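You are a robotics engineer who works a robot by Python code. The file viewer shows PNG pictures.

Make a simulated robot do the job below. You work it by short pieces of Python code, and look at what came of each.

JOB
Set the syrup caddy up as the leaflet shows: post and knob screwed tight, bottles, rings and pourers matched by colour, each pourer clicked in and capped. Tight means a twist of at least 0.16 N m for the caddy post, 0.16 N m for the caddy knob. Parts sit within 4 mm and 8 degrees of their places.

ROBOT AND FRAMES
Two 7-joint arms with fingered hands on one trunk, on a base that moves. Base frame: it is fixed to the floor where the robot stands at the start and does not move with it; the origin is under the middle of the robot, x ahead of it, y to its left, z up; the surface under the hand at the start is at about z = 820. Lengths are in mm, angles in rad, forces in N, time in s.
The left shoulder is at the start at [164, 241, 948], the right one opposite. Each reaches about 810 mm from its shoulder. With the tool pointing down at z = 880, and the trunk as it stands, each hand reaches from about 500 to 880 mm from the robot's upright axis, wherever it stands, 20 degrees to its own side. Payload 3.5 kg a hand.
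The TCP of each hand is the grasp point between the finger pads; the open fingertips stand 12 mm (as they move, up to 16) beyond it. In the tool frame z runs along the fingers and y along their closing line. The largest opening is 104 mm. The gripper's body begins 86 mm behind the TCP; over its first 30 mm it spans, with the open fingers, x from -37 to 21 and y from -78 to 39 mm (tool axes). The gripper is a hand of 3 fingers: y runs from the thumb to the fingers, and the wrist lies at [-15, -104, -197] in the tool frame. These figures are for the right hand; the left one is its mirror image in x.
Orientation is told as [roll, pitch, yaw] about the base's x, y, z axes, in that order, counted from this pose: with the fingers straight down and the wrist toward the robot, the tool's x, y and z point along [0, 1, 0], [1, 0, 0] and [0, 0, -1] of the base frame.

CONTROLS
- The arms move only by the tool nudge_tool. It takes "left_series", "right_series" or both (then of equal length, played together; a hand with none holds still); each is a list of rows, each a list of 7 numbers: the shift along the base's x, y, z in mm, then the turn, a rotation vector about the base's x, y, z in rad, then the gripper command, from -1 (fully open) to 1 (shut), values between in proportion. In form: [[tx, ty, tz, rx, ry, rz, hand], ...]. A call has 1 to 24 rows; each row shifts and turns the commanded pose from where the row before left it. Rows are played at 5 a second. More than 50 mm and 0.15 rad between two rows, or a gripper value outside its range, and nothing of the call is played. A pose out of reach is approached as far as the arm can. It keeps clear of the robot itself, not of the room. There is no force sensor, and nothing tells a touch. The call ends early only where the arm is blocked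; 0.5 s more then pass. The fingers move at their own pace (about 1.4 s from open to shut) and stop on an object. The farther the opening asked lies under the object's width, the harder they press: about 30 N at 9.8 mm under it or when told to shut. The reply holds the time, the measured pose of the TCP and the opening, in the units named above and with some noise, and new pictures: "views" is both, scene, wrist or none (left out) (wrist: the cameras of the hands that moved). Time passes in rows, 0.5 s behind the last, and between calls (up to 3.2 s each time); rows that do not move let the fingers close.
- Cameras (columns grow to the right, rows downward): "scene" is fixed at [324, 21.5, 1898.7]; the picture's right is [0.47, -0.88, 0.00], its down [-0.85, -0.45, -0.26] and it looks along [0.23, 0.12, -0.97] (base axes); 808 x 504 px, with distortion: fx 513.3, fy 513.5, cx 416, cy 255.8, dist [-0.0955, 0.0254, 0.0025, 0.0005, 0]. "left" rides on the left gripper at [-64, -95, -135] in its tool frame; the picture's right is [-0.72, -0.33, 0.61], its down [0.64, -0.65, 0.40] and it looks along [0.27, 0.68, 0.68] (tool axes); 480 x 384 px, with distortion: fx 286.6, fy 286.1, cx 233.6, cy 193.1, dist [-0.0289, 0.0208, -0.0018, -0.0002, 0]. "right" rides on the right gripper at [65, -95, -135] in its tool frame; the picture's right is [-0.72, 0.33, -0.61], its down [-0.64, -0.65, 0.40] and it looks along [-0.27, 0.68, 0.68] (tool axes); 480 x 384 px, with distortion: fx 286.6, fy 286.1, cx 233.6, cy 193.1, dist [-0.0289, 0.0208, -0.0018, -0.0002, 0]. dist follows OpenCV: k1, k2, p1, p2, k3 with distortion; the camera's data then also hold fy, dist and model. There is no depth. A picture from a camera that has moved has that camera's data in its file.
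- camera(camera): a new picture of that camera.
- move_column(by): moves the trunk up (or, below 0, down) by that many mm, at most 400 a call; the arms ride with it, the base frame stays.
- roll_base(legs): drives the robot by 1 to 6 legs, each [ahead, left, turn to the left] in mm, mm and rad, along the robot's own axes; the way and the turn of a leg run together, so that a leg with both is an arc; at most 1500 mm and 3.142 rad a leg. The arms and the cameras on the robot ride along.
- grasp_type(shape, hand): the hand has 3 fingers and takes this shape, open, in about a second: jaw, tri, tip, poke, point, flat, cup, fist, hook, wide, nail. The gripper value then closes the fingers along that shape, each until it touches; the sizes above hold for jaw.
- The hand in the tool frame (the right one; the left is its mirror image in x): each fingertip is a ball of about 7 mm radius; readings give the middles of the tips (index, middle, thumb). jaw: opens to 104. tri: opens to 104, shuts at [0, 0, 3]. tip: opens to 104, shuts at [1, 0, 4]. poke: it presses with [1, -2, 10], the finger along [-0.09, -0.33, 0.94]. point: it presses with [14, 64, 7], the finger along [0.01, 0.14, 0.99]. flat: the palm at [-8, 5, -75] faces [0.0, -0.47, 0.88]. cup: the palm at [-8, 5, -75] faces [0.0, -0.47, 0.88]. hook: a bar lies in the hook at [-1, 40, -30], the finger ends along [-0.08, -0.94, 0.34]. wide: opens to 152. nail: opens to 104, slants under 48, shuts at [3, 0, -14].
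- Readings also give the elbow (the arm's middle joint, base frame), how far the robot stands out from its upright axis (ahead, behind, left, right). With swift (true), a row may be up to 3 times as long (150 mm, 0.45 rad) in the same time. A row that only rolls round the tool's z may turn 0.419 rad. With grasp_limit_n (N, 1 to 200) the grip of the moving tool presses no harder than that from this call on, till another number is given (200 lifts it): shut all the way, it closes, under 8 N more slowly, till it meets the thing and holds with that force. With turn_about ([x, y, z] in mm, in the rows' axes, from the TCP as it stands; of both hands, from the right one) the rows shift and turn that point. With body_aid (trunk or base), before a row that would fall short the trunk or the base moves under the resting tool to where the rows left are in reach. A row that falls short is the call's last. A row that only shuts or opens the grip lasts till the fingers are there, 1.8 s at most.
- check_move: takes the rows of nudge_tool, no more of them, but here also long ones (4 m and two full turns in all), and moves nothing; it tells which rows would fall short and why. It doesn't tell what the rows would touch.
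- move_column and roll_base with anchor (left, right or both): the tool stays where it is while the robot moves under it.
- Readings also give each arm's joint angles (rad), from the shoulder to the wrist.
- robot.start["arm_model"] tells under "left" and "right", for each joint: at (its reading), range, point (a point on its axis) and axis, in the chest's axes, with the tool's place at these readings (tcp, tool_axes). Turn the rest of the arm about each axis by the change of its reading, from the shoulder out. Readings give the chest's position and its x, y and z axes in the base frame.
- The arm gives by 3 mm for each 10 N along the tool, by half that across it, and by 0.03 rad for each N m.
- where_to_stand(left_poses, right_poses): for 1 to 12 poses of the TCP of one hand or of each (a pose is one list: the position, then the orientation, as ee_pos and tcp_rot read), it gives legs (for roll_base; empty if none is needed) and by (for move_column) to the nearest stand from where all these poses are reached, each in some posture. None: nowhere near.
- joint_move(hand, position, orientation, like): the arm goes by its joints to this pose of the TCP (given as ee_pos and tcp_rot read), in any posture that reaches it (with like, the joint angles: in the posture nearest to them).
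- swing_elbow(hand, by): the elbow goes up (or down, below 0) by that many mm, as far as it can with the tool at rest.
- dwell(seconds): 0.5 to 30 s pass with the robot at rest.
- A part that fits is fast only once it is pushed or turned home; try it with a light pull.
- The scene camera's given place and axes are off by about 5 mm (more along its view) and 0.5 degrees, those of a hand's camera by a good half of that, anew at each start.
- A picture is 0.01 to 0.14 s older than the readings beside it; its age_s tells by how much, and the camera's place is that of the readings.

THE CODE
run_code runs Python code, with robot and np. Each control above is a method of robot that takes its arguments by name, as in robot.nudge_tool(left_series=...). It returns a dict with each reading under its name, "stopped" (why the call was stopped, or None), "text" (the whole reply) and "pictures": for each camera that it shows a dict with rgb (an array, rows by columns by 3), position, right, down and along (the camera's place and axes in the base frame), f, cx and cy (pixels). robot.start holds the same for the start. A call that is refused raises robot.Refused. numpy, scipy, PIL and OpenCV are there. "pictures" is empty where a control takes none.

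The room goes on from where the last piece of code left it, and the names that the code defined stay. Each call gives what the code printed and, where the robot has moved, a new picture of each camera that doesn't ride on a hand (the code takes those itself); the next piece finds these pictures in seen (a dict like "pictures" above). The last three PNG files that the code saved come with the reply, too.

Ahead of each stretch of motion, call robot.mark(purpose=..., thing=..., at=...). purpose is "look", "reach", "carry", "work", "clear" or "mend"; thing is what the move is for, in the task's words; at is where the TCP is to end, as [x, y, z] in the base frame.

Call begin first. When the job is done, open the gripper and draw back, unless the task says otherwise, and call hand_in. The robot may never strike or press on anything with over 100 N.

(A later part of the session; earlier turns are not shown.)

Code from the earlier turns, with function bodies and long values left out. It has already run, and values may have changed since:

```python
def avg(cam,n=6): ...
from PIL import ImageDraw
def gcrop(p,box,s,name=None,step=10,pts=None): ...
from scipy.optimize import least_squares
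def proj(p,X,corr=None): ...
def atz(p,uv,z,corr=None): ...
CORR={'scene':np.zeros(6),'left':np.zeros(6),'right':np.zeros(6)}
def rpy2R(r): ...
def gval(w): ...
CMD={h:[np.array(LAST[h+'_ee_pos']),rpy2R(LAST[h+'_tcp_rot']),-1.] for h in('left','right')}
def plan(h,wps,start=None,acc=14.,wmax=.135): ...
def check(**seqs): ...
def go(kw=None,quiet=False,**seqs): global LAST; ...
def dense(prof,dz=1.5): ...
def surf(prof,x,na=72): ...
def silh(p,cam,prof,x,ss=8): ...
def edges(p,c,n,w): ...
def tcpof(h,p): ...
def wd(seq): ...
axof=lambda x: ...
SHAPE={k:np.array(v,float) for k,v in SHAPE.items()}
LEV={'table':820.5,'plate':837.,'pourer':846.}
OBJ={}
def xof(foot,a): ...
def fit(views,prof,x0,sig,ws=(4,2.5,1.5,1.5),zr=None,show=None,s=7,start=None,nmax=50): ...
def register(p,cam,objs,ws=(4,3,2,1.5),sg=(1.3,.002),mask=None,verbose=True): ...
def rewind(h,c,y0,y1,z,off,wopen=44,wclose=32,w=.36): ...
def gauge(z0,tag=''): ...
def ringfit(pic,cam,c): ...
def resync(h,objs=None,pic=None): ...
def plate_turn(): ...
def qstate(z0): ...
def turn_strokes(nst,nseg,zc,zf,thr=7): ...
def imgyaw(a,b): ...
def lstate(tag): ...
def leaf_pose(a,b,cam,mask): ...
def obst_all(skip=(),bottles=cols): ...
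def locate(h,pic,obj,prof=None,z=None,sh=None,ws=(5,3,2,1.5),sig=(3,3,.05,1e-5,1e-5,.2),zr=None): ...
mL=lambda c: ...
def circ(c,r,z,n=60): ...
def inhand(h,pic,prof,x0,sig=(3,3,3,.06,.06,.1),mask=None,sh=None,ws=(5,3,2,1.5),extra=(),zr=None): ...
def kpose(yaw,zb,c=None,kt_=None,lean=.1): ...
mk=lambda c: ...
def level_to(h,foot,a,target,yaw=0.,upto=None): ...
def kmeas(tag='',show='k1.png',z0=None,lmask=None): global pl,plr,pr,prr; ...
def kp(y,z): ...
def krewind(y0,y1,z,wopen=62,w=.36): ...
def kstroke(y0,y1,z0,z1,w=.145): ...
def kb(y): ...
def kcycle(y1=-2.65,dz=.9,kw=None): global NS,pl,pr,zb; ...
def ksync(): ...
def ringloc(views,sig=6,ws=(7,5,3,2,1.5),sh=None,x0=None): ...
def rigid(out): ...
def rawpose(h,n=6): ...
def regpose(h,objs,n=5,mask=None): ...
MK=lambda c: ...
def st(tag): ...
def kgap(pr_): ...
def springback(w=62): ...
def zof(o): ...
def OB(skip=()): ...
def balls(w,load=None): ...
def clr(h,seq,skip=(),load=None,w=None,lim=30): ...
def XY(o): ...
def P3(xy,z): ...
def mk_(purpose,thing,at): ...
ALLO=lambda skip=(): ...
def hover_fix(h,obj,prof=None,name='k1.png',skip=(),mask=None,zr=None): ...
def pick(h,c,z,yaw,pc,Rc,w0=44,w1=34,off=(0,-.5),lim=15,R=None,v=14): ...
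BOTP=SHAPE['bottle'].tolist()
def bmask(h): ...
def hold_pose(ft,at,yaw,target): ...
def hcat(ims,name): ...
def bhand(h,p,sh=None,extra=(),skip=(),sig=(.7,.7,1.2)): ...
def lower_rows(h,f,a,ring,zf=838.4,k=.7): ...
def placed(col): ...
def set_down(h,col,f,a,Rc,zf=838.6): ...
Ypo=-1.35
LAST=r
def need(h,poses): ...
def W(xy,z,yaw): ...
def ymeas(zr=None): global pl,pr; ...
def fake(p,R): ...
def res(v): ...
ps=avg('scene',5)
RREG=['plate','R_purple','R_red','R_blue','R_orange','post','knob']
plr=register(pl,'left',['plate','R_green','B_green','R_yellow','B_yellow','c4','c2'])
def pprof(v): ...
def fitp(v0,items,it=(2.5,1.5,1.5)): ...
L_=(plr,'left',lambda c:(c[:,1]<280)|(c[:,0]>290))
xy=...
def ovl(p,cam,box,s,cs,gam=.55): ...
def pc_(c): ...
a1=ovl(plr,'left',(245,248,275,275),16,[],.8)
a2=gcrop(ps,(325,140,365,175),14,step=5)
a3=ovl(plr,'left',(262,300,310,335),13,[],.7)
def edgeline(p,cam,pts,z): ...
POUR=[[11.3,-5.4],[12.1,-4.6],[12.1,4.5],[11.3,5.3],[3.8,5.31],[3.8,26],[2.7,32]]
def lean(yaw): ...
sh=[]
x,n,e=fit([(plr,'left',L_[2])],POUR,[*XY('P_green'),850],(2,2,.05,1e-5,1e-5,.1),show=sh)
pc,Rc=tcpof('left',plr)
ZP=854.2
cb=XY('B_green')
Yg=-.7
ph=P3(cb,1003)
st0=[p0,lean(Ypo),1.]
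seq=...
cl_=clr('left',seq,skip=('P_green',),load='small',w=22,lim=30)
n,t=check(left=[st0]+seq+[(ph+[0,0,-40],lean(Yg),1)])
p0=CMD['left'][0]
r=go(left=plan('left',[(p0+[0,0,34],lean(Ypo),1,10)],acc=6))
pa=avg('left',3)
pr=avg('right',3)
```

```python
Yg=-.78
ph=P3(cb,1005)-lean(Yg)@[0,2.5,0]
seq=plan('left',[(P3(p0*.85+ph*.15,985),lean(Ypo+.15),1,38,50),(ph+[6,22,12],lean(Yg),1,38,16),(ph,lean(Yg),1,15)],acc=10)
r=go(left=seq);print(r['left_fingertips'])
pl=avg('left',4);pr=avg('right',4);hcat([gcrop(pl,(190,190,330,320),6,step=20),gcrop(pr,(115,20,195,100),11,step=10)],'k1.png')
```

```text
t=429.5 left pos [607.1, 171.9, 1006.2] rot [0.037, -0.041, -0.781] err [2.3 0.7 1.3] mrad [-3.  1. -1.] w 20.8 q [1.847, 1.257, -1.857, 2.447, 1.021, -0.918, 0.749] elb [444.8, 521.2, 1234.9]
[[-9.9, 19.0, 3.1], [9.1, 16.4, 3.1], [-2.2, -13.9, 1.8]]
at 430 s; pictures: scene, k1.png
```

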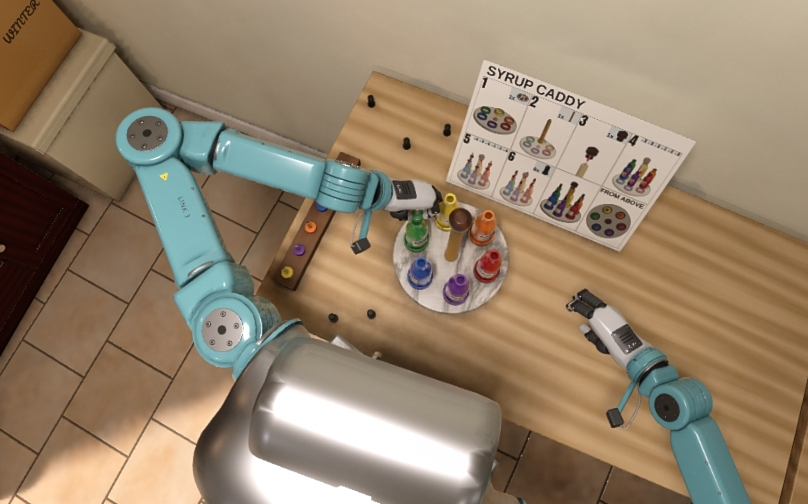

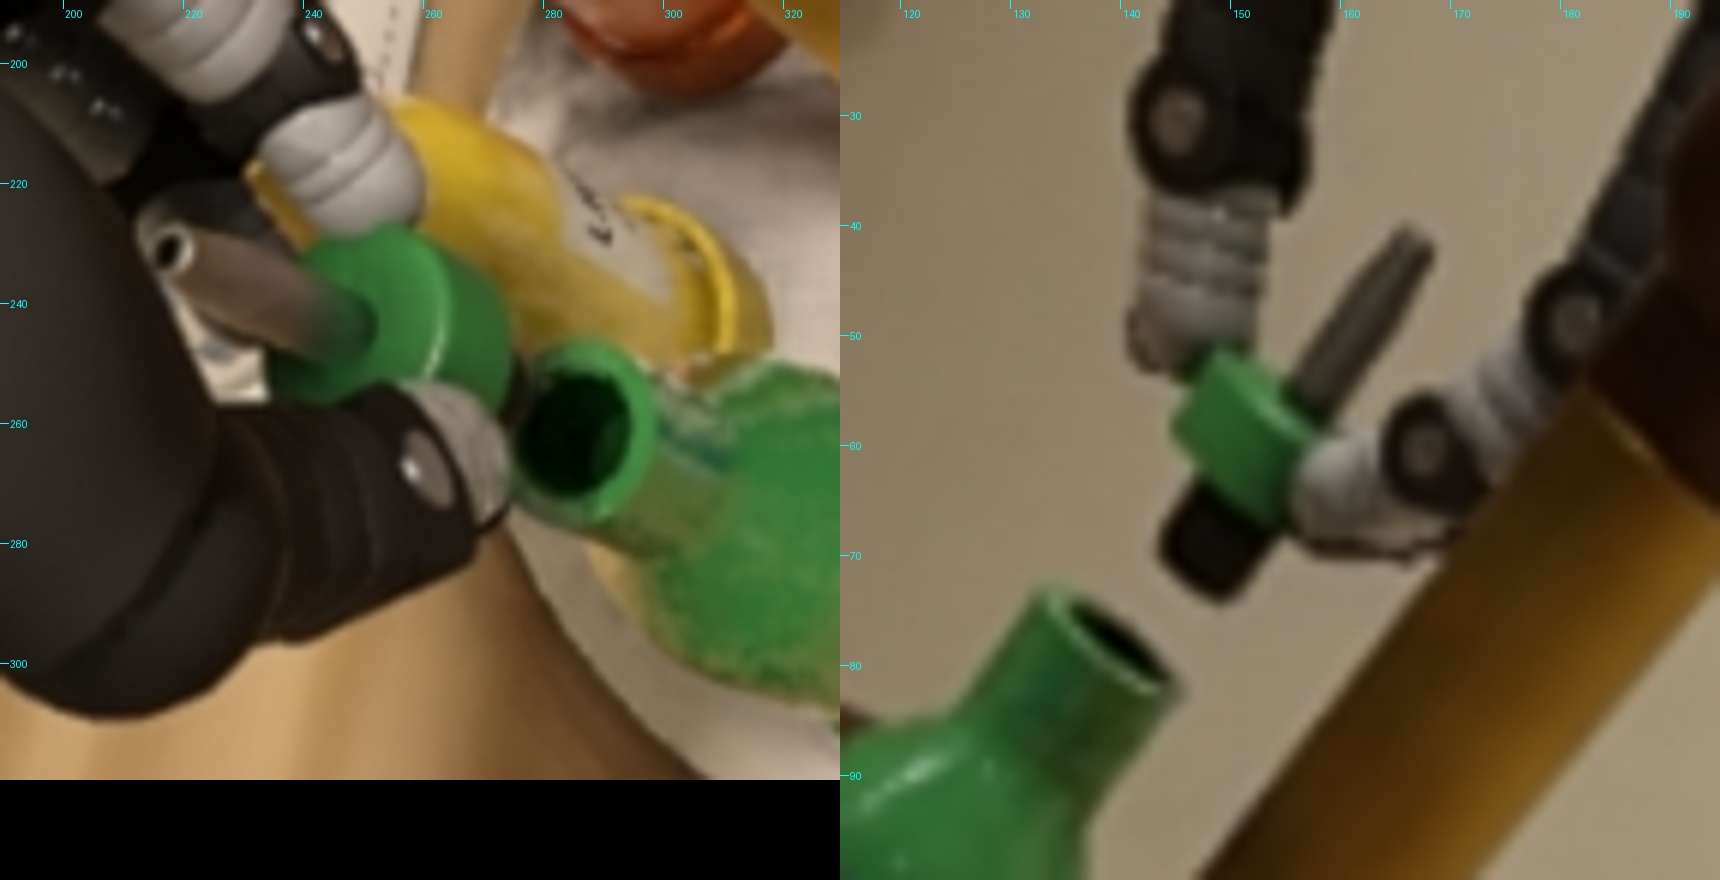

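```python
PL=16.
POURF=[[5.8,-5.4-PL],[6.8,-4.4-PL],[6.8,-5.41]]+POUR
NECK=[[10.6,-18],[10.9,-.6],[10.4,0]]
def fmask(p,cam,pc,Rc,tips,grow=0):
    T=np.array(tips,float);B=[]
    for t in T[:2]:B+=[(t+[0,k*.6,-k*.8],8.3+grow+k*.06) for k in (0,6,12,20,30)]
    B+=[(T[2]+[0,-k*.45,-k*.9],8.5+grow+k*.13) for k in (0,5,10,16,24,32)]+[(np.array([0,-36,-48.]),24)]
    C=pc+np.array([b[0] for b in B])@Rc.T;u=proj(p,C,CORR[cam]);rad=np.array([b[1] for b in B])*286/((C-p['position'])@p['along'])
    return lambda c:(np.linalg.norm(c[:,None]-u[None],axis=2)>rad[None]).all(1)
def boxmask(p,cam,X,rad):
    u=proj(p,np.array([X],float),CORR[cam])[0];rr=rad*286/((np.array(X)-p['position'])@p['along'])
    return lambda c:np.linalg.norm(c-u,axis=1)>rr
def views(n=3,skip=()):
    a=avg('left',n);b=avg('right',n);pc,Rc=tcpof('left',a)
    m0=boxmask(a,'left',pc,32)
    a=register(a,'left',[o for o in ALLO(skip) if OBJ[o][0] in ('bottle','post') ]+['plate'],verbose=False,mask=m0)
    m1=boxmask(b,'right',pc+Rc@[0,0,-25],62);m2=boxmask(b,'right',pc+Rc@[0,-20,-100],62)
    b=register(b,'right',RREG,verbose=False,mask=lambda c:m1(c)&m2(c))
    pc,Rc=tcpof('left',a);T=LAST['left_fingertips']
    return a,b,pc,Rc,fmask(a,'left',pc,Rc,T),fmask(b,'right',pc,Rc,T)
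def pmeas(col,name='k1.png',mouth=True,zr=None):
    global VA,VB
    a,b,pc,Rc,ma,mb=views(skip=('B_'+col,));VA,VB=a,b;sh=[];x=None;T=np.array(LAST['left_fingertips'])
    c0=pc+Rc@[0,(T[:2,1].mean()+T[2,1])/2+1,3]
    for ws in ((5,3),(2,1.5)):x,n,e=fit([(a,'left',ma),(b,'right',mb)],POURF,c0,(2.5,2.5,2.5,.08,.08,.1),ws=ws,start=x,show=sh if ws[0]==2 else None,zr=zr,s=10)
    ax=axof(x);ax=ax/np.linalg.norm(ax);tip=x[:3]-(5.4+PL)*ax
    print('collar',x[:3],'tilt',x[3:5]*1000,'plug end',tip,n,round(e,2),'| tool',Rc.T@(x[:3]-pc),Rc.T@ax,'tcp-cmd',pc-CMD['left'][0])
    m=None
    if mouth:
        ca=boxmask(a,'left',x[:3],14.5)
        y,n,e=fit([(a,'left',lambda c:ma(c)&ca(c)),(b,'right',mb)],NECK,P3(XY('B_'+col),963.2),(2,2,.7,.003,.003,.1),ws=(4,2.5,1.5),show=sh,zr=(-16,1),s=10);m=y[:3]
        print('mouth',m,n,round(e,2),'plug-mouth',tip-m)
    hcat(sh,name);return x,tip,ax,m,pc,Rc
x,tip,ax,m,pc,Rc=pmeas('green')
```

```text
collar [608.24 168.04 997.59] tilt [ -92.51 -157.09] plug end [610.2  171.38 976.54] [33, 58] 0.33 | tool [-1.41  3.63  7.72] [-0.14  0.08 -0.99] tcp-cmd [1.45 0.38 0.31]
mouth [606.58 169.16 963.31] [30, 32] 0.22 plug-mouth [ 3.62  2.22 13.24]
at 430 s; pictures: k1.png
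```

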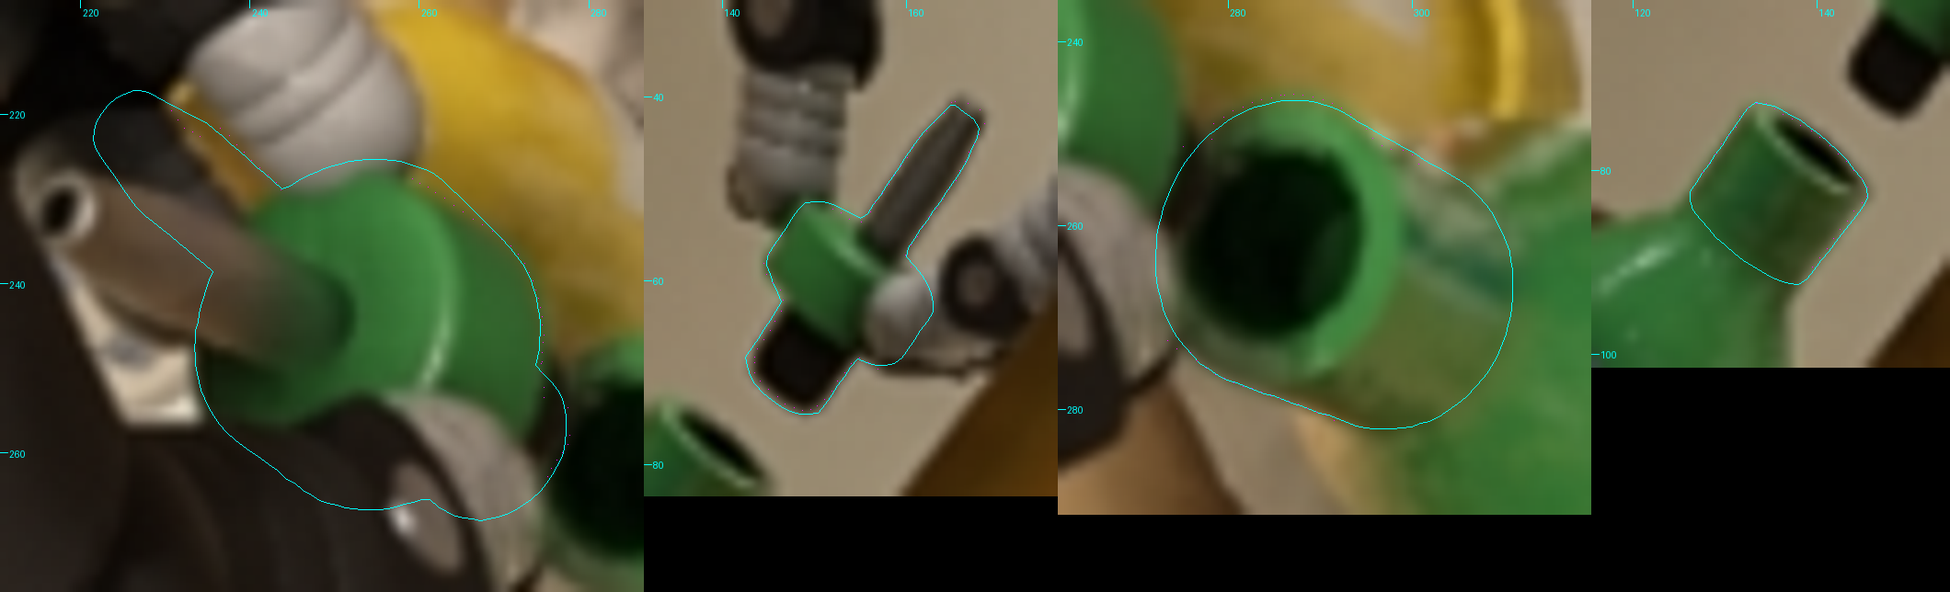

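```python
from scipy.ndimage import map_coordinates as mc, gaussian_filter
def fit2(views,prof,x0,sig,pts=(),ws=(4,2.5,1.5,1.5),zr=None,show=None,s=10,start=None,nmax=50):
    prof=dense(prof);x0=np.array(list(x0)+[0]*(6-len(x0)),float);sig=np.array(sig,float);x=x0.copy() if start is None else np.array(start,float)
    def pres(x_):
        a=axof(x_);a=a/np.linalg.norm(a)
        return np.concatenate([(proj(p,(x_[:3]+z*a)[None],CORR[cam])[0]-uv)*w for p,cam,z,uv,w in pts]) if len(pts) else np.zeros(0)
    if len(pts) and start is None:x=x0+sig*least_squares(lambda y:np.r_[y,pres(x0+y*sig)],np.zeros(6)).x
    for w in ws:
        D=[]
        for p,cam,m in views:
            c,n,idx,u0=silh(p,cam,prof,x);e,ok,gm=edges(p,c,n,w)
            if zr is not None:zz=prof[idx//72,1];ok&=(zz>=zr[0])&(zz<=zr[1])
            if m is not None:ok&=m(c)
            D.append((p,cam,idx[ok],n[ok],(c+n*e[:,None])[ok],(c-u0)[ok],np.sqrt(np.clip(gm[ok]/25,0,1))*min(1,np.sqrt(nmax/max(ok.sum(),1)))))
        def raw(y):
            S=surf(prof,x0+y*sig).reshape(-1,3)
            return [((proj(p,S[i],CORR[cam])+o-t)*n).sum(1) if len(i) else np.zeros(0) for p,cam,i,n,t,o,wt in D]
        W_=np.concatenate([d[6] for d in D])
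        def res(y):
            r=np.concatenate(raw(y));return np.r_[y,W_*np.sign(r)*np.sqrt(np.log1p((r/.5)**2))*.5/.4,pres(x0+y*sig)]
        so=least_squares(res,(x-x0)/sig);x=x0+so.x*sig
    rr=raw(so.x)
    if show is not None:
        for (p,cam,m),d in zip(views,D):
            c=silh(p,cam,prof,x)[0];h,w=p['rgb'].shape[:2]
            box=(max(0,int(c[:,0].min()-10)),max(0,int(c[:,1].min()-10)),min(w,int(c[:,0].max()+10)),min(h,int(c[:,1].max()+10)))
            sc=min(s,600/max(box[2]-box[0],box[3]-box[1]));q=dict(p);q['rgb']=np.clip((np.asarray(p['rgb'],float)/255)**.75*255,0,255).astype(np.uint8)
            im=gcrop(q,box,sc,step=20);dr=ImageDraw.Draw(im)
            dr.line([((a-box[0]+.5)*sc,(b-box[1]+.5)*sc) for a,b in np.vstack([c,c[:1]])],fill=(0,255,255))
            for a,b in list(d[4])+[q_[3] for q_ in pts if q_[0] is p]:dr.ellipse([(a-box[0]+.5)*sc-1,(b-box[1]+.5)*sc-1,(a-box[0]+.5)*sc+1,(b-box[1]+.5)*sc+1],fill=(255,0,255))
            show.append(im)
    return x,[int((np.abs(r)<.6).sum()) for r in rr],float(np.median(np.abs(np.concatenate(rr))))
def spouttip(p,cam,X,rad=11):
    g=np.asarray(p['rgb'],float).mean(2);u0=proj(p,np.array([X]),CORR[cam])[0]
    ring=proj(p,circ(X,2.3,X[2],17)[:-1],CORR[cam])-u0;best=(-1e9,None)
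    for st,rg in ((1,rad),(.2,1)):
        c=u0 if best[1] is None else best[1];d=np.arange(-rg,rg+.01,st);U=np.stack(np.meshgrid(d,d),-1).reshape(-1,2)+c
        S=lambda k:mc(g,[(U[:,None,1]+k*ring[None,:,1]),(U[:,None,0]+k*ring[None,:,0])],order=1)
        o=S(1.);sc=np.sort(o,1)[:,:13].mean(1)*.5+o.mean(1)*.5-S(.35).mean(1);j=sc.argmax();best=(sc[j],U[j])
    return best[1],best[0]
ZS=32.6
POURF=[[5.6,-5.4-PL],[6.6,-4.4-PL],[6.6,-5.41]]+POUR[:-1]+[[2.7,ZS]]
def pmeas(col,name='k1.png',mouth=True,zr=None,c_=(0,1,5)):
    global VA,VB
    a,b,pc,Rc,ma,mb=views(skip=('B_'+col,));VA,VB=a,b;sh=[];x=None;T=np.array(LAST['left_fingertips'])
    c0=pc+Rc@[c_[0],(T[:2,1].mean()+T[2,1])/2+c_[1],c_[2]]
    uv,sc=spouttip(a,'left',c0+[0,0,ZS])
    for ws in ((4,3),(2,1.5)):x,n,e=fit2([(a,'left',ma),(b,'right',mb)],POURF,c0,(2.5,2.5,2.5,.08,.08,.1),pts=[(a,'left',ZS,uv,4.)] if sc>15 else [],ws=ws,start=x,show=sh if ws[0]==2 else None,zr=zr)
    ax=axof(x);ax=ax/np.linalg.norm(ax);tip=x[:3]-(5.4+PL)*ax
    print('collar',x[:3],'tilt',x[3:5]*1000,'plug end',tip,n,round(e,2),'tipscore %d'%sc,'| tool',Rc.T@(x[:3]-pc),Rc.T@ax,'tcp-cmd',pc-CMD['left'][0])
    m=None
    if mouth:
        ca=boxmask(a,'left',x[:3],14.5)
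        y,n,e=fit2([(a,'left',lambda c:ma(c)&ca(c)),(b,'right',mb)],NECK,P3(XY('B_'+col),963.2),(2,2,.7,.003,.003,.1),ws=(4,2.5,1.5),show=sh,zr=(-16,1));m=y[:3]
        print('mouth',m,n,round(e,2),'plug-mouth',tip-m)
    hcat(sh,name);return x,tip,ax,m,pc,Rc
x,tip,ax,m,pc,Rc=pmeas('green')
```

```text
collar [608.71 168.85 997.61] tilt [-33.26  19.41] plug end [609.42 168.44 976.23] [22, 54] 0.3 tipscore 63 | tool [-0.51  3.39  7.73] [ 0.03  0.   -1.  ] tcp-cmd [1.45 0.38 0.32]
mouth [606.7  169.14 963.42] [42, 31] 0.26 plug-mouth [ 2.72 -0.7  12.81]
at 430 s; pictures: k1.png
```

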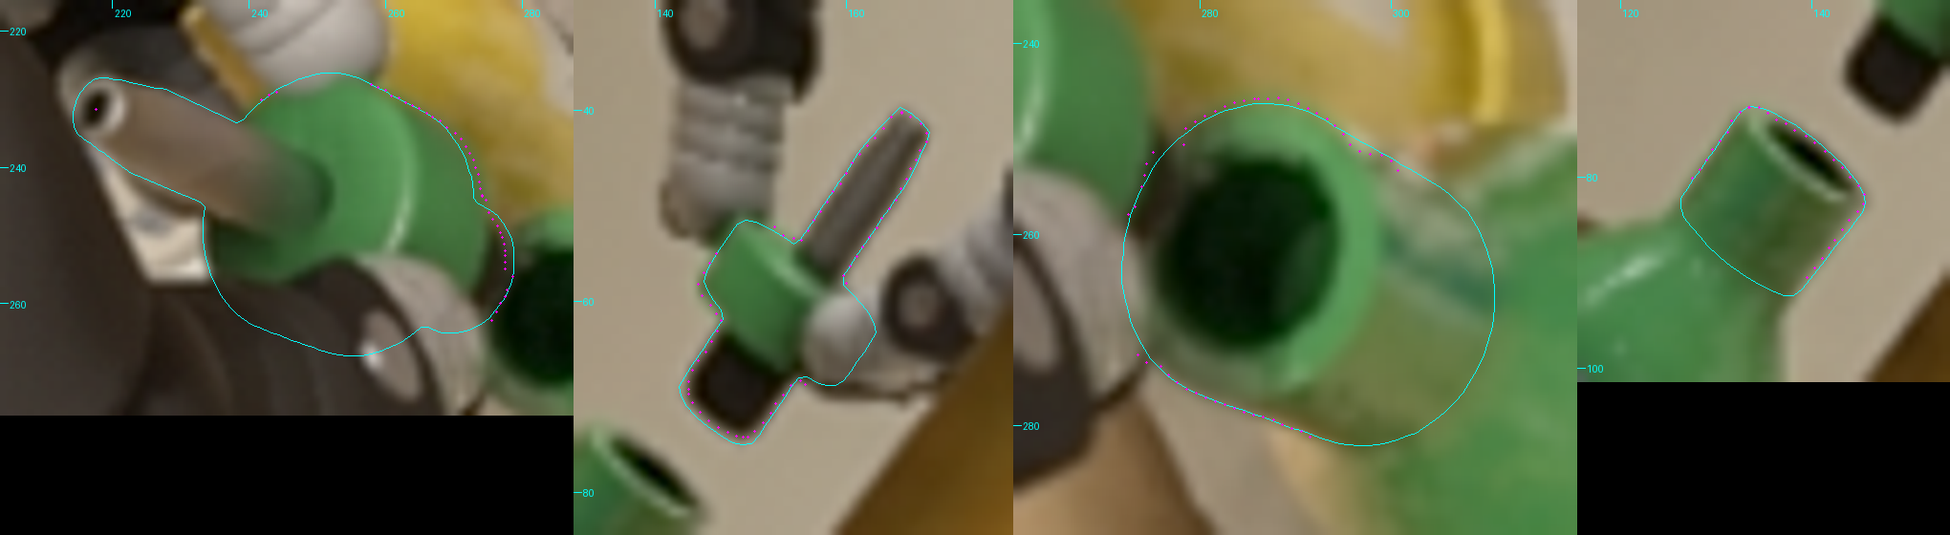

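```python
POURF=[[5.2,-20.4],[6.6,-18.6],[6.6,-6.11],[11.3,-6.1],[12.1,-5.3],[12.1,4.5],[11.3,5.3],[3.8,5.31],[3.8,26],[2.7,ZS]];PL=15.
x,tip,ax,m,pc,Rc=pmeas('green')
def insert_rows(tip,ax,m,depth,k=.8):
    p1,R1=level_to('left',tip,ax*k+np.array([0,0,1-k]),m+[0,0,4])
    return plan('left',[(p1,R1,1,6,0),(p1+[0,0,-7],R1,1,3.5,0),(p1+[0,0,-4-depth],R1,1,4)],acc=5)
M0=m.copy()
mk_('work','green pourer',P3(m,975))
r=go(left=insert_rows(tip,ax,m,14.3));print(r['left_fingertips'])
x,tip,ax,m,pc,Rc=pmeas('green',mouth=False,zr=(-5.5,40));print('gap',x[2]-6.1-M0[2])
hcat([gcrop(VA,(190,190,330,320),6,step=20),gcrop(VB,(105,35,185,115),11,step=10)],'k2.png')
```

```text
collar [608.68 168.82 997.5 ] tilt [-30.16  17.54] plug end [609.29 168.46 977.11] [26, 69] 0.23 tipscore 67 | tool [-0.54  3.4   7.81] [ 0.03  0.01 -1.  ] tcp-cmd [1.44 0.38 0.28]
mouth [606.7  169.11 963.43] [40, 31] 0.27 plug-mouth [ 2.59 -0.65 13.68]
t=431.4 left pos [604.6, 173.3, 978.3] rot [0.03, -0.017, -0.783] err [1.7 1.8 1.2] mrad [-5. -1. -3.] w 21.6 q [1.773, 1.239, -1.881, 2.426, 0.941, -0.894, 0.775] elb [450.8, 517.3, 1225.4]
[[-9.9, 19.0, 3.1], [9.1, 16.4, 3.1], [-3.2, -12.9, 2.4]]
collar [605.75 169.88 970.96] tilt [12.58 -6.35] plug end [605.49 170.01 950.57] [19, 35] 0.19 tipscore 63 | tool [-0.62  3.22  7.43] [ 0.04  0.03 -1.  ] tcp-cmd [0.8  1.02 1.3 ]
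gap 1.4301130106887285
at 431 s; pictures: scene, k1.png, k2.png
```

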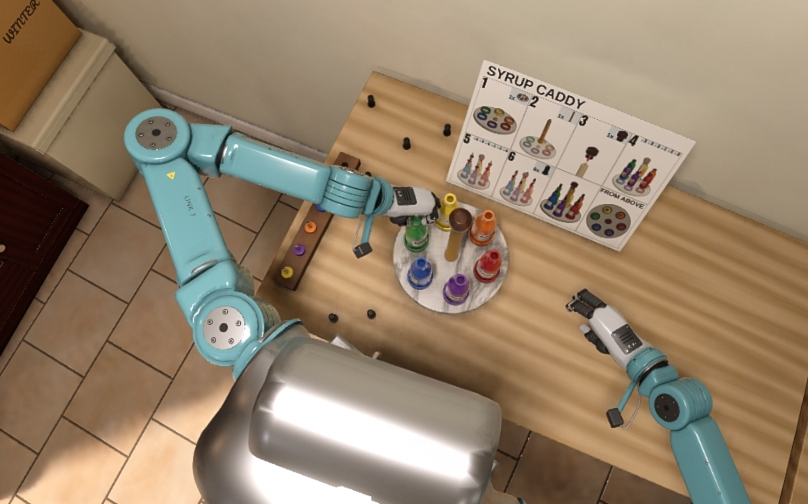

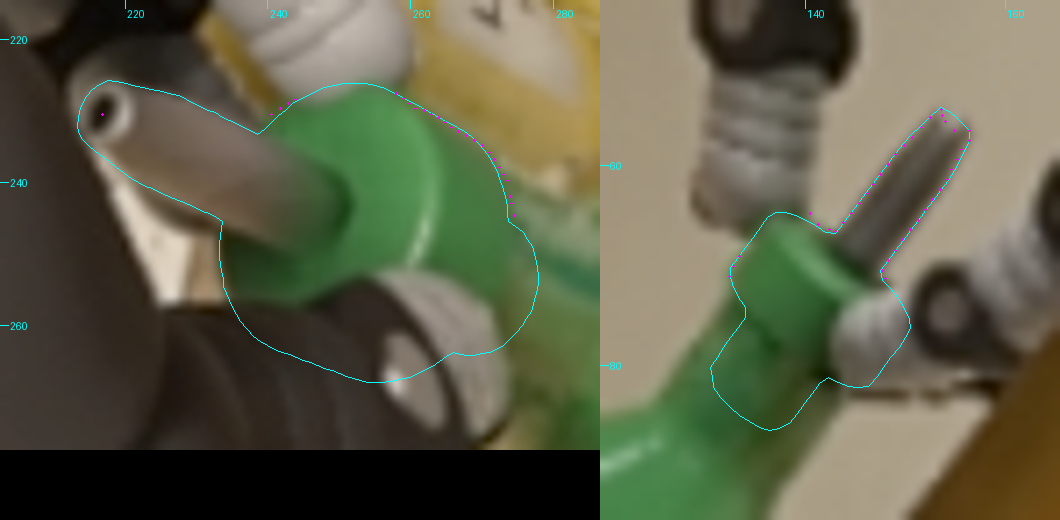

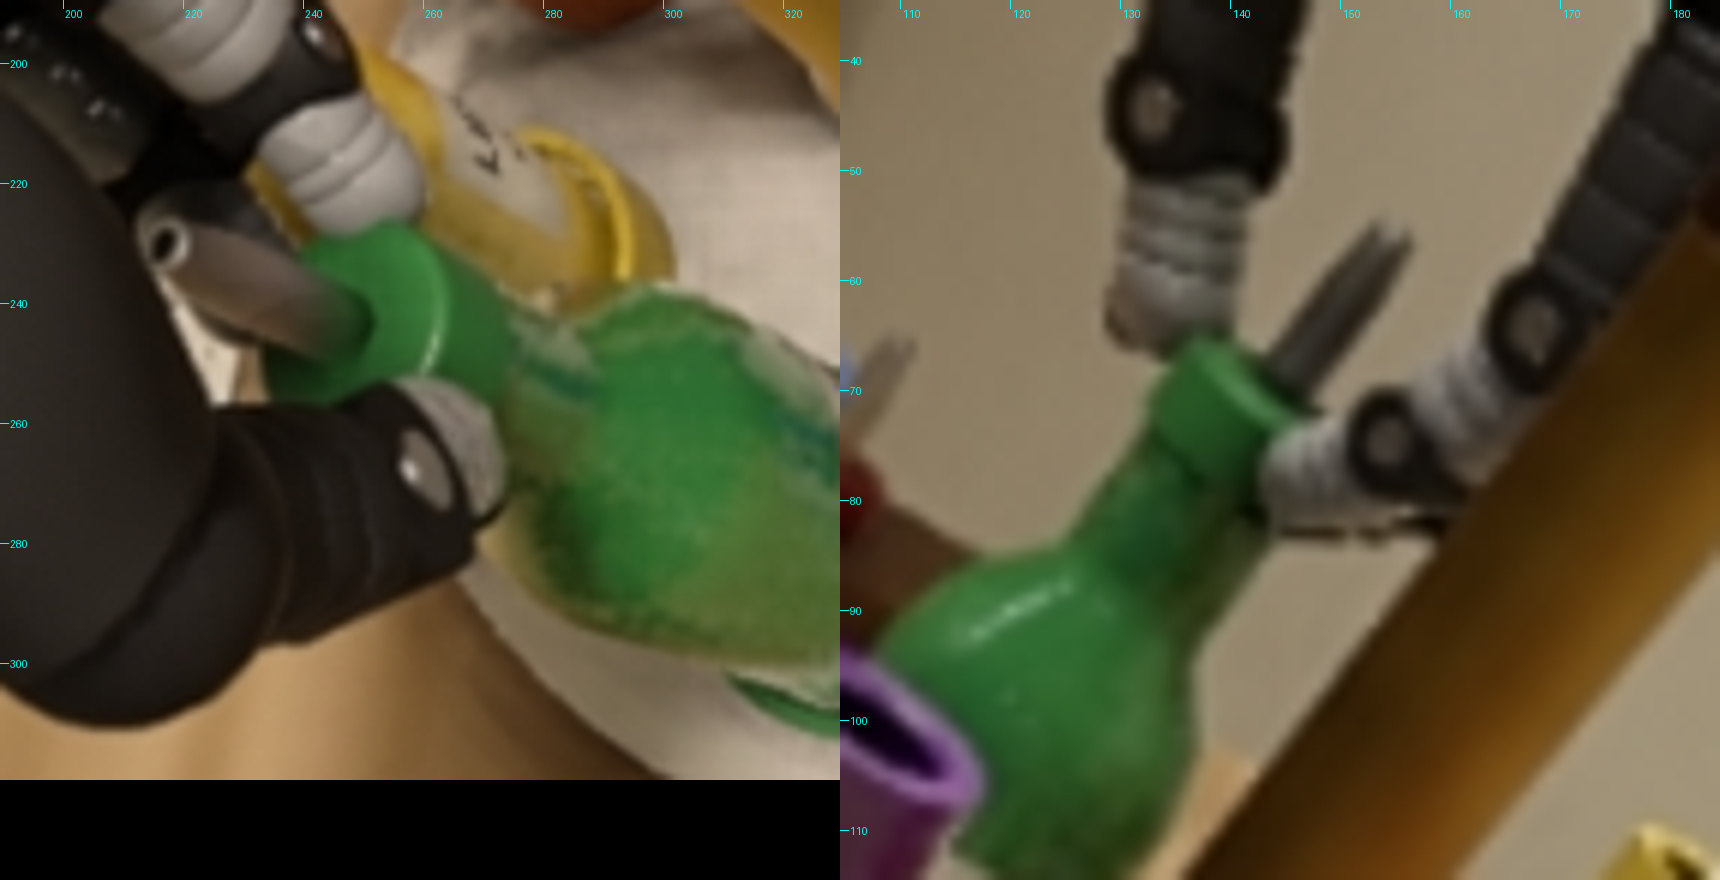

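```python
def down(d,v=2.5,kw=None):
    p0,R0_=CMD['left'][:2];n=max(1,int(np.ceil(abs(d)/v)))
    return go(left=[(p0+[0,0,-d*(i+1)/n],R0_,CMD['left'][2]) for i in range(n)],kw=kw)
r=down(4.5);print(r['left_fingertips'])
x,tip,ax,m,pc,Rc=pmeas('green',mouth=False,zr=(-5.5,40));print('gap',x[2]-6.1-M0[2])
hcat([gcrop(VA,(190,190,330,320),6,step=20),gcrop(VB,(105,35,185,115),11,step=10)],'k2.png')
```

```text
t=432.2 left pos [604.5, 172.4, 976.6] rot [0.033, -0.022, -0.784] err [1.6 0.9 4. ] mrad [-6. -6. -4.] w 22.2 q [1.763, 1.237, -1.883, 2.426, 0.922, -0.887, 0.782] elb [449.0, 517.4, 1226.6]
[[-9.9, 19.0, 3.1], [9.1, 16.4, 3.1], [-1.9, -12.3, 1.9]]
collar [605.88 169.04 969.42] tilt [11.74 -4.43] plug end [605.64 169.13 949.03] [18, 35] 0.18 tipscore 55 | tool [-0.66  3.12  6.81] [ 0.04  0.03 -1.  ] tcp-cmd [1.01 0.16 3.62]
gap -0.10870487197257717
at 432 s; pictures: scene, k1.png, k2.png
```

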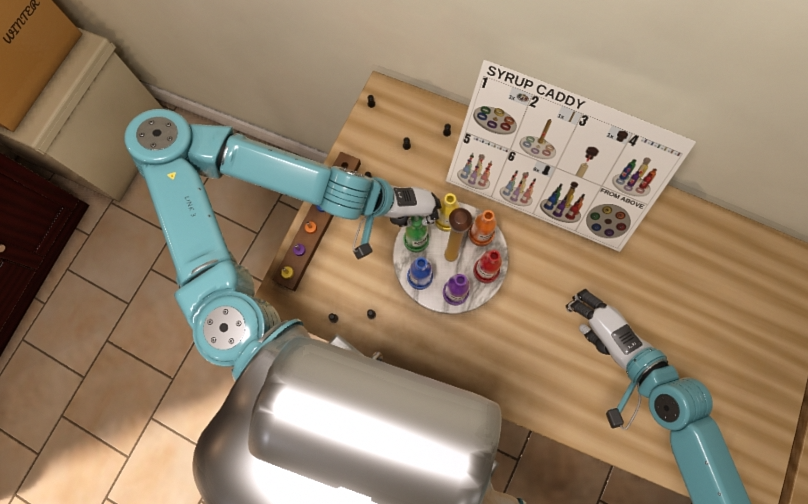

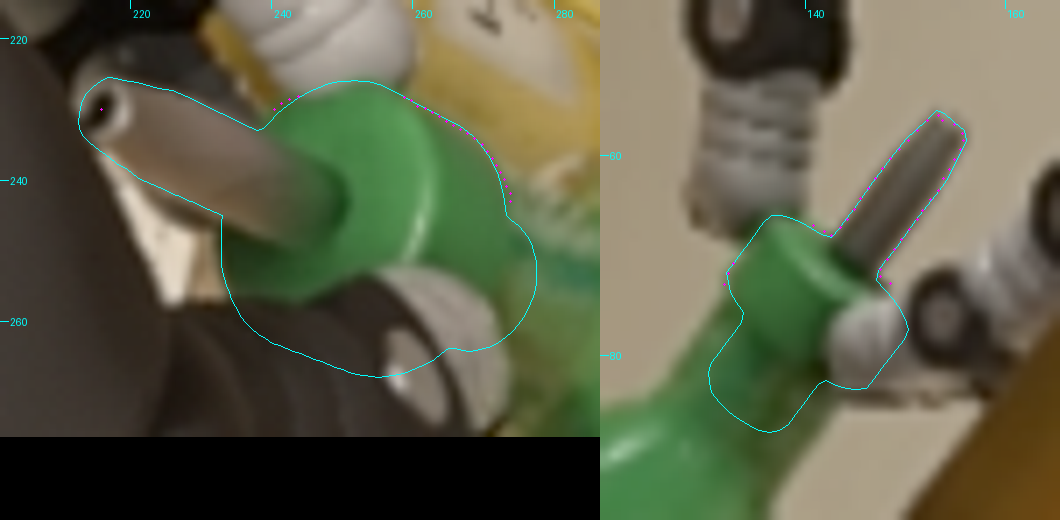

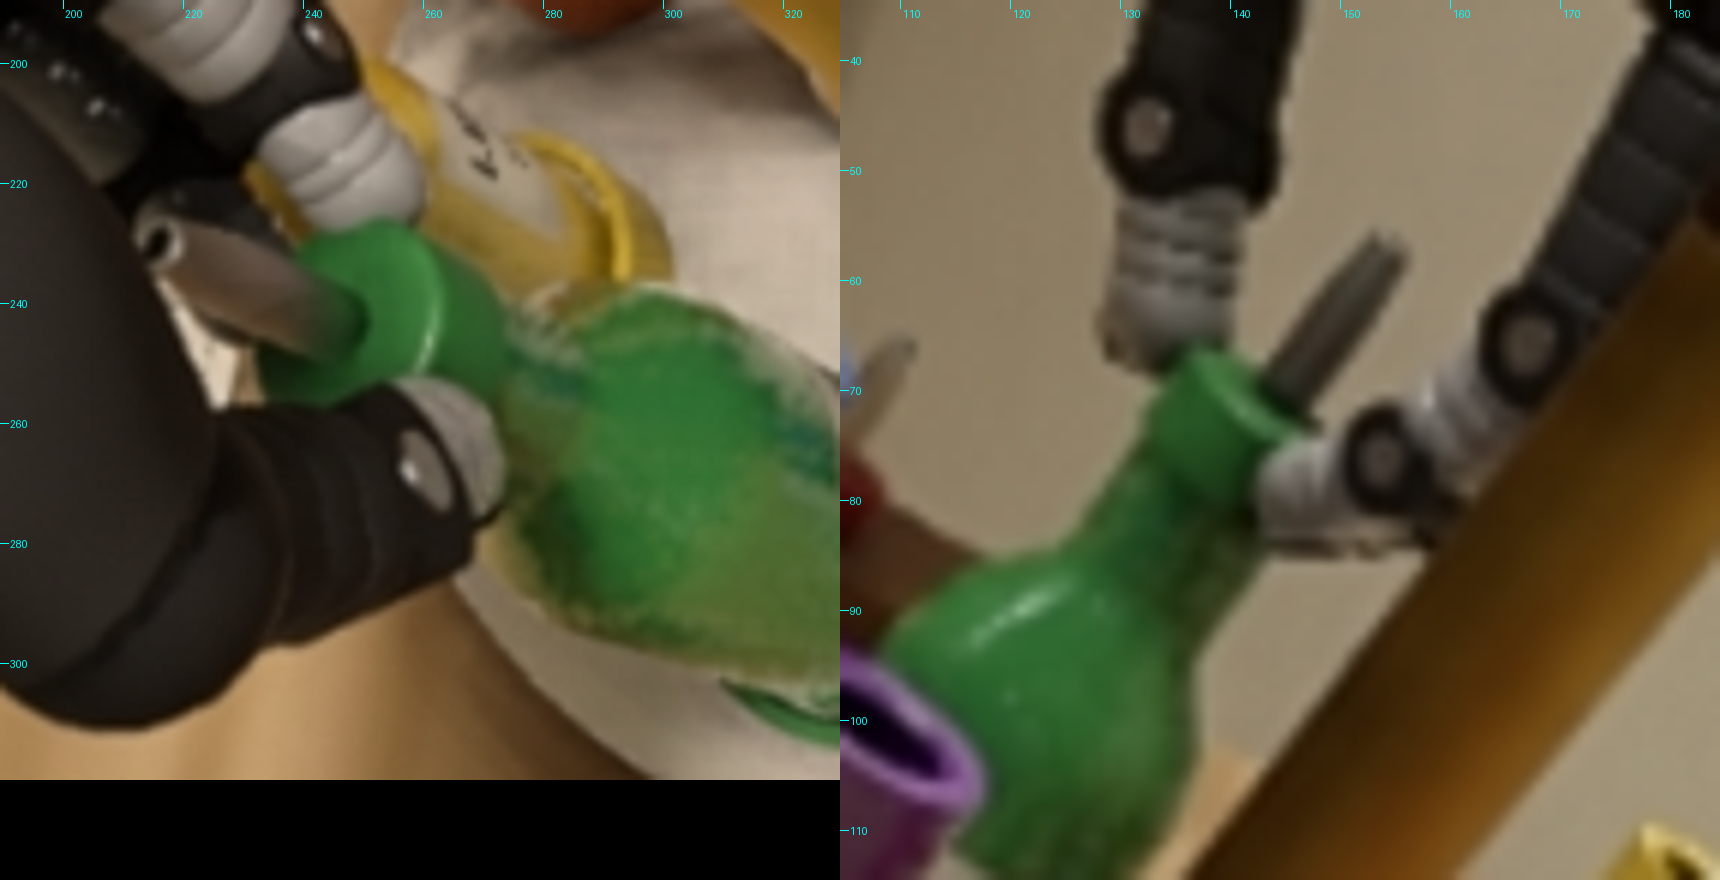

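```python
def botz(col,b,m=None,sh=None):
    x,n,e=fit2([(b,'right',m)],BOTP,[*XY('B_'+col),841.5],(2,2,3,.004,.004,.02),ws=(3.5,2,1.5),zr=(62,112),show=sh);return x[2],n[0]
r=down(2.5)
x,tip,ax,m,pc,Rc=pmeas('green',mouth=False,zr=(-5.5,40));print('gap',x[2]-6.1-M0[2],'bottle',botz('green',VB));i0=gcrop(VB,(95,40,175,130),10,step=10)
give=(pc-CMD['left'][0])[2]-.3
r=down(-(give+4),3.5);print(r['left_fingertips'])
x,tip,ax,m,pc,Rc=pmeas('green',mouth=False,zr=(-5.5,40));print('raised',x[2]-6.1-M0[2],'bottle',botz('green',VB))
hcat([i0,gcrop(VB,(95,40,175,130),10,step=10)],'k2.png')
```

```text
t=432.9 left pos [605.1, 171.5, 976.0] rot [0.034, -0.025, -0.781] err [2.2 0.  5.9] mrad [-8. -9. -1.] w 22.3 q [1.758, 1.236, -1.881, 2.424, 0.916, -0.885, 0.785] elb [450.9, 517.8, 1226.6]
collar [606.1  168.86 969.51] tilt [14.94 -6.33] plug end [605.79 168.99 949.11] [16, 36] 0.22 tipscore 51 | tool [-0.55  2.65  6.15] [ 0.04  0.04 -1.  ] tcp-cmd [ 1.5  -0.41  5.56]
gap -0.02118341361074272 bottle (np.float64(840.0950346553492), 55)
t=434.0 left pos [604.3, 171.9, 979.3] rot [0.032, -0.014, -0.782] err [ 1.4  0.4 -0. ] mrad [-1. -0. -2.] w 22.3 q [1.77, 1.237, -1.874, 2.428, 0.944, -0.899, 0.775] elb [450.2, 515.8, 1226.2]
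[[-9.0, 17.6, 2.8], [9.1, 16.4, 3.1], [-2.3, -14.0, 1.0]]
collar [605.03 169.66 971.26] tilt [ 22.99 -12.15] plug end [604.56 169.91 950.87] [18, 39] 0.21 tipscore 68 | tool [-0.58  2.69  7.7 ] [ 0.04  0.04 -1.  ] tcp-cmd [ 0.42  0.39 -0.38]
raised 1.7294083848501032 bottle (np.float64(841.8358956905621), 55)
at 434 s; pictures: scene, k1.png, k2.png
```

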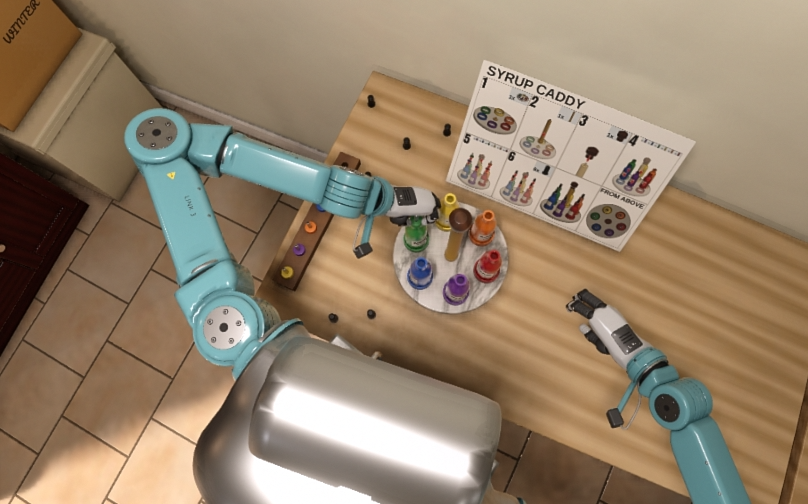

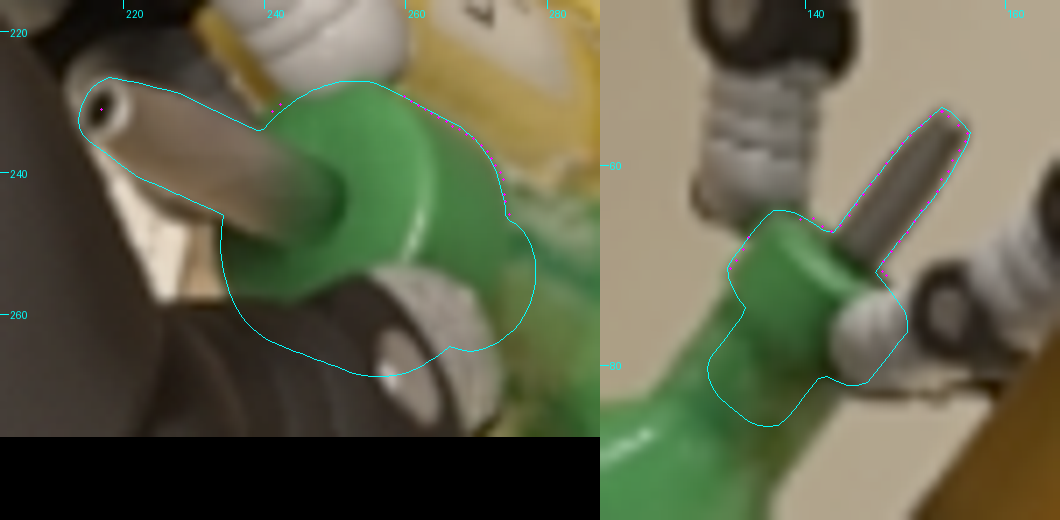

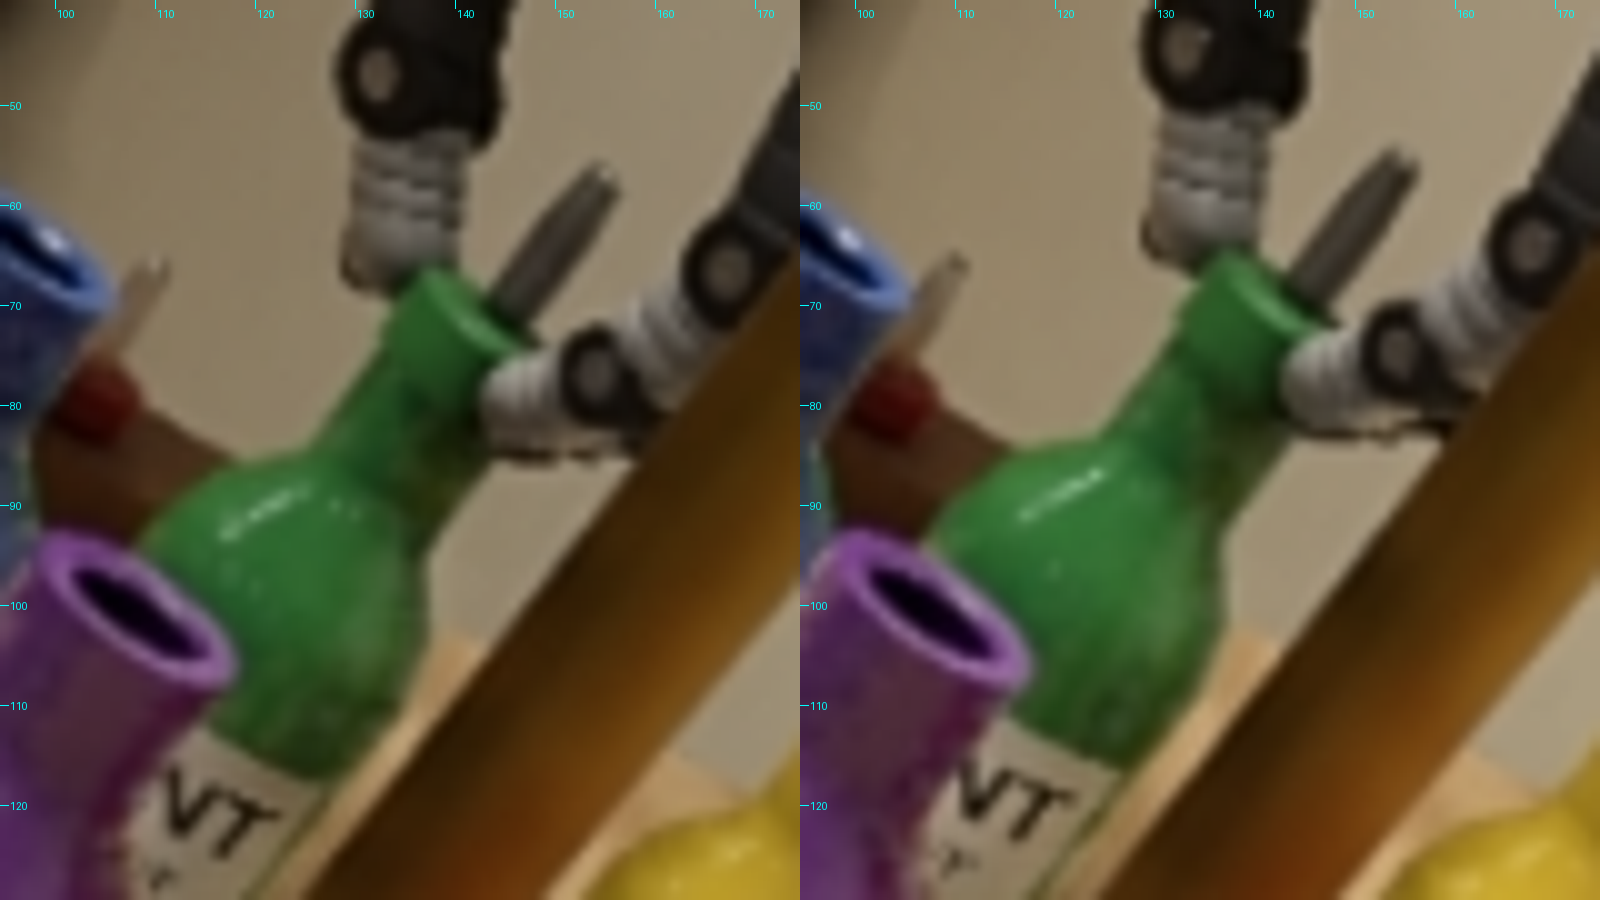

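```python
LEV['onneck']=964.1
def p_done(col):OBJ['P_'+col]=['pourer','onneck',XY('B_'+col)]
def release(thing,d,w=44,rise=55):
    p0,R0_=CMD['left'][:2];p1=p0+[0,0,-d]
    mk_('clear',thing,p1+[0,0,rise])
    return go(left=[(p1,R0_,1.),(p1,R0_,gval(w))] if d else [(p1,R0_,gval(w))],quiet=True)
def to_pourer(col,vias,yaw,d,prev,rise=52):
    p0,R0_=CMD['left'][:2];p1=p0+[0,0,-d];c=XY('P_'+col)
    s=plan('left',[(p1+[0,0,rise],R0_,gval(44),25,16)]+vias+[(P3(c,945)+[0,-12,0],lean(yaw),gval(46),45,28),(P3(c,902),lean(yaw),gval(46),25)],start=[p1,R0_,gval(44)])
    cl_=clr('left',s);print(len(s),cl_,wd(s));n,t=check(left=s+[(P3(c,853),lean(yaw),0)]);print(t)
    assert t.startswith('every') and min([v[0] for k,v in cl_.items() if prev not in k]+[99])>9
    release(prev+' pourer',d)
    mk_('reach',col+' pourer',P3(c,853));return go(left=s)
def pourer_fix(col,name='k1.png'):
    p=avg('left',3);q=register(p,'left',[o for o in ALLO() if OBJ[o][0]!='ring'],verbose=False);sh=[];pc,Rc=tcpof('left',q)
    c0=P3(XY('P_'+col),849.6);uv,sc=spouttip(q,'left',c0+[0,0,ZS],8)
    x,n,e=fit2([(q,'left',fmask(q,'left',pc,Rc,LAST['left_fingertips']))],[[11.3,-5.2],[12.1,-4.4]]+POURF[5:],c0,(3,3,.3,.004,.004,.1),pts=[(q,'left',ZS,uv,3.)],show=sh,zr=(0,40))
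    pr_,Rr=tcpof('left',p)
    print(col,x[:3],'shift',x[:2]-c0[:2],n,round(e,2),'score %d'%sc,'| tcp-cmd',pc-CMD['left'][0],'raw',pr_-CMD['left'][0])
    hcat([gcrop(p,(0,0,480,384),1.6,step=40)]+sh,name);return x,pc,Rc
p_done('green')
r=to_pourer('red',[([618,260,1020],lean(-1.1),gval(44),45,40)],Ypo,2.4,'green')
x,pc,Rc=pourer_fix('red')
pr=avg('right',3);gcrop(pr,(60,20,260,200),6,'k2.png',step=20)
```

```text
11 {'post': (22, 0, 5), 'knob': (17, 1, 5), 'B_green_n': (14, 0, 0), 'P_green': (6, 0, 0), 'P_green_s': (11, 3, 3), 'P_red_s': (21, 10, 7)} [256, 253, 255, 273, 301, 332, 362, 396, 417, 426, 429]
every row is in reach
t=438.2 left pos [629.4, 396.3, 902.1] rot [0.041, -0.04, -1.345] err [1.1 0.9 0.1] mrad [ 0. -1.  5.] w 46.0 q [1.602, 1.557, -1.918, 1.686, 2.278, -0.883, -1.473] elb [361.8, 555.8, 1213.8]
red [628.94 391.39 849.66] shift [ 0.64 -4.03] [59] 0.18 score 71 | tcp-cmd [-1.48  1.51  1.57] raw [-0.67  2.32 -0.76]
at 438 s; pictures: scene, k1.png, k2.png
```

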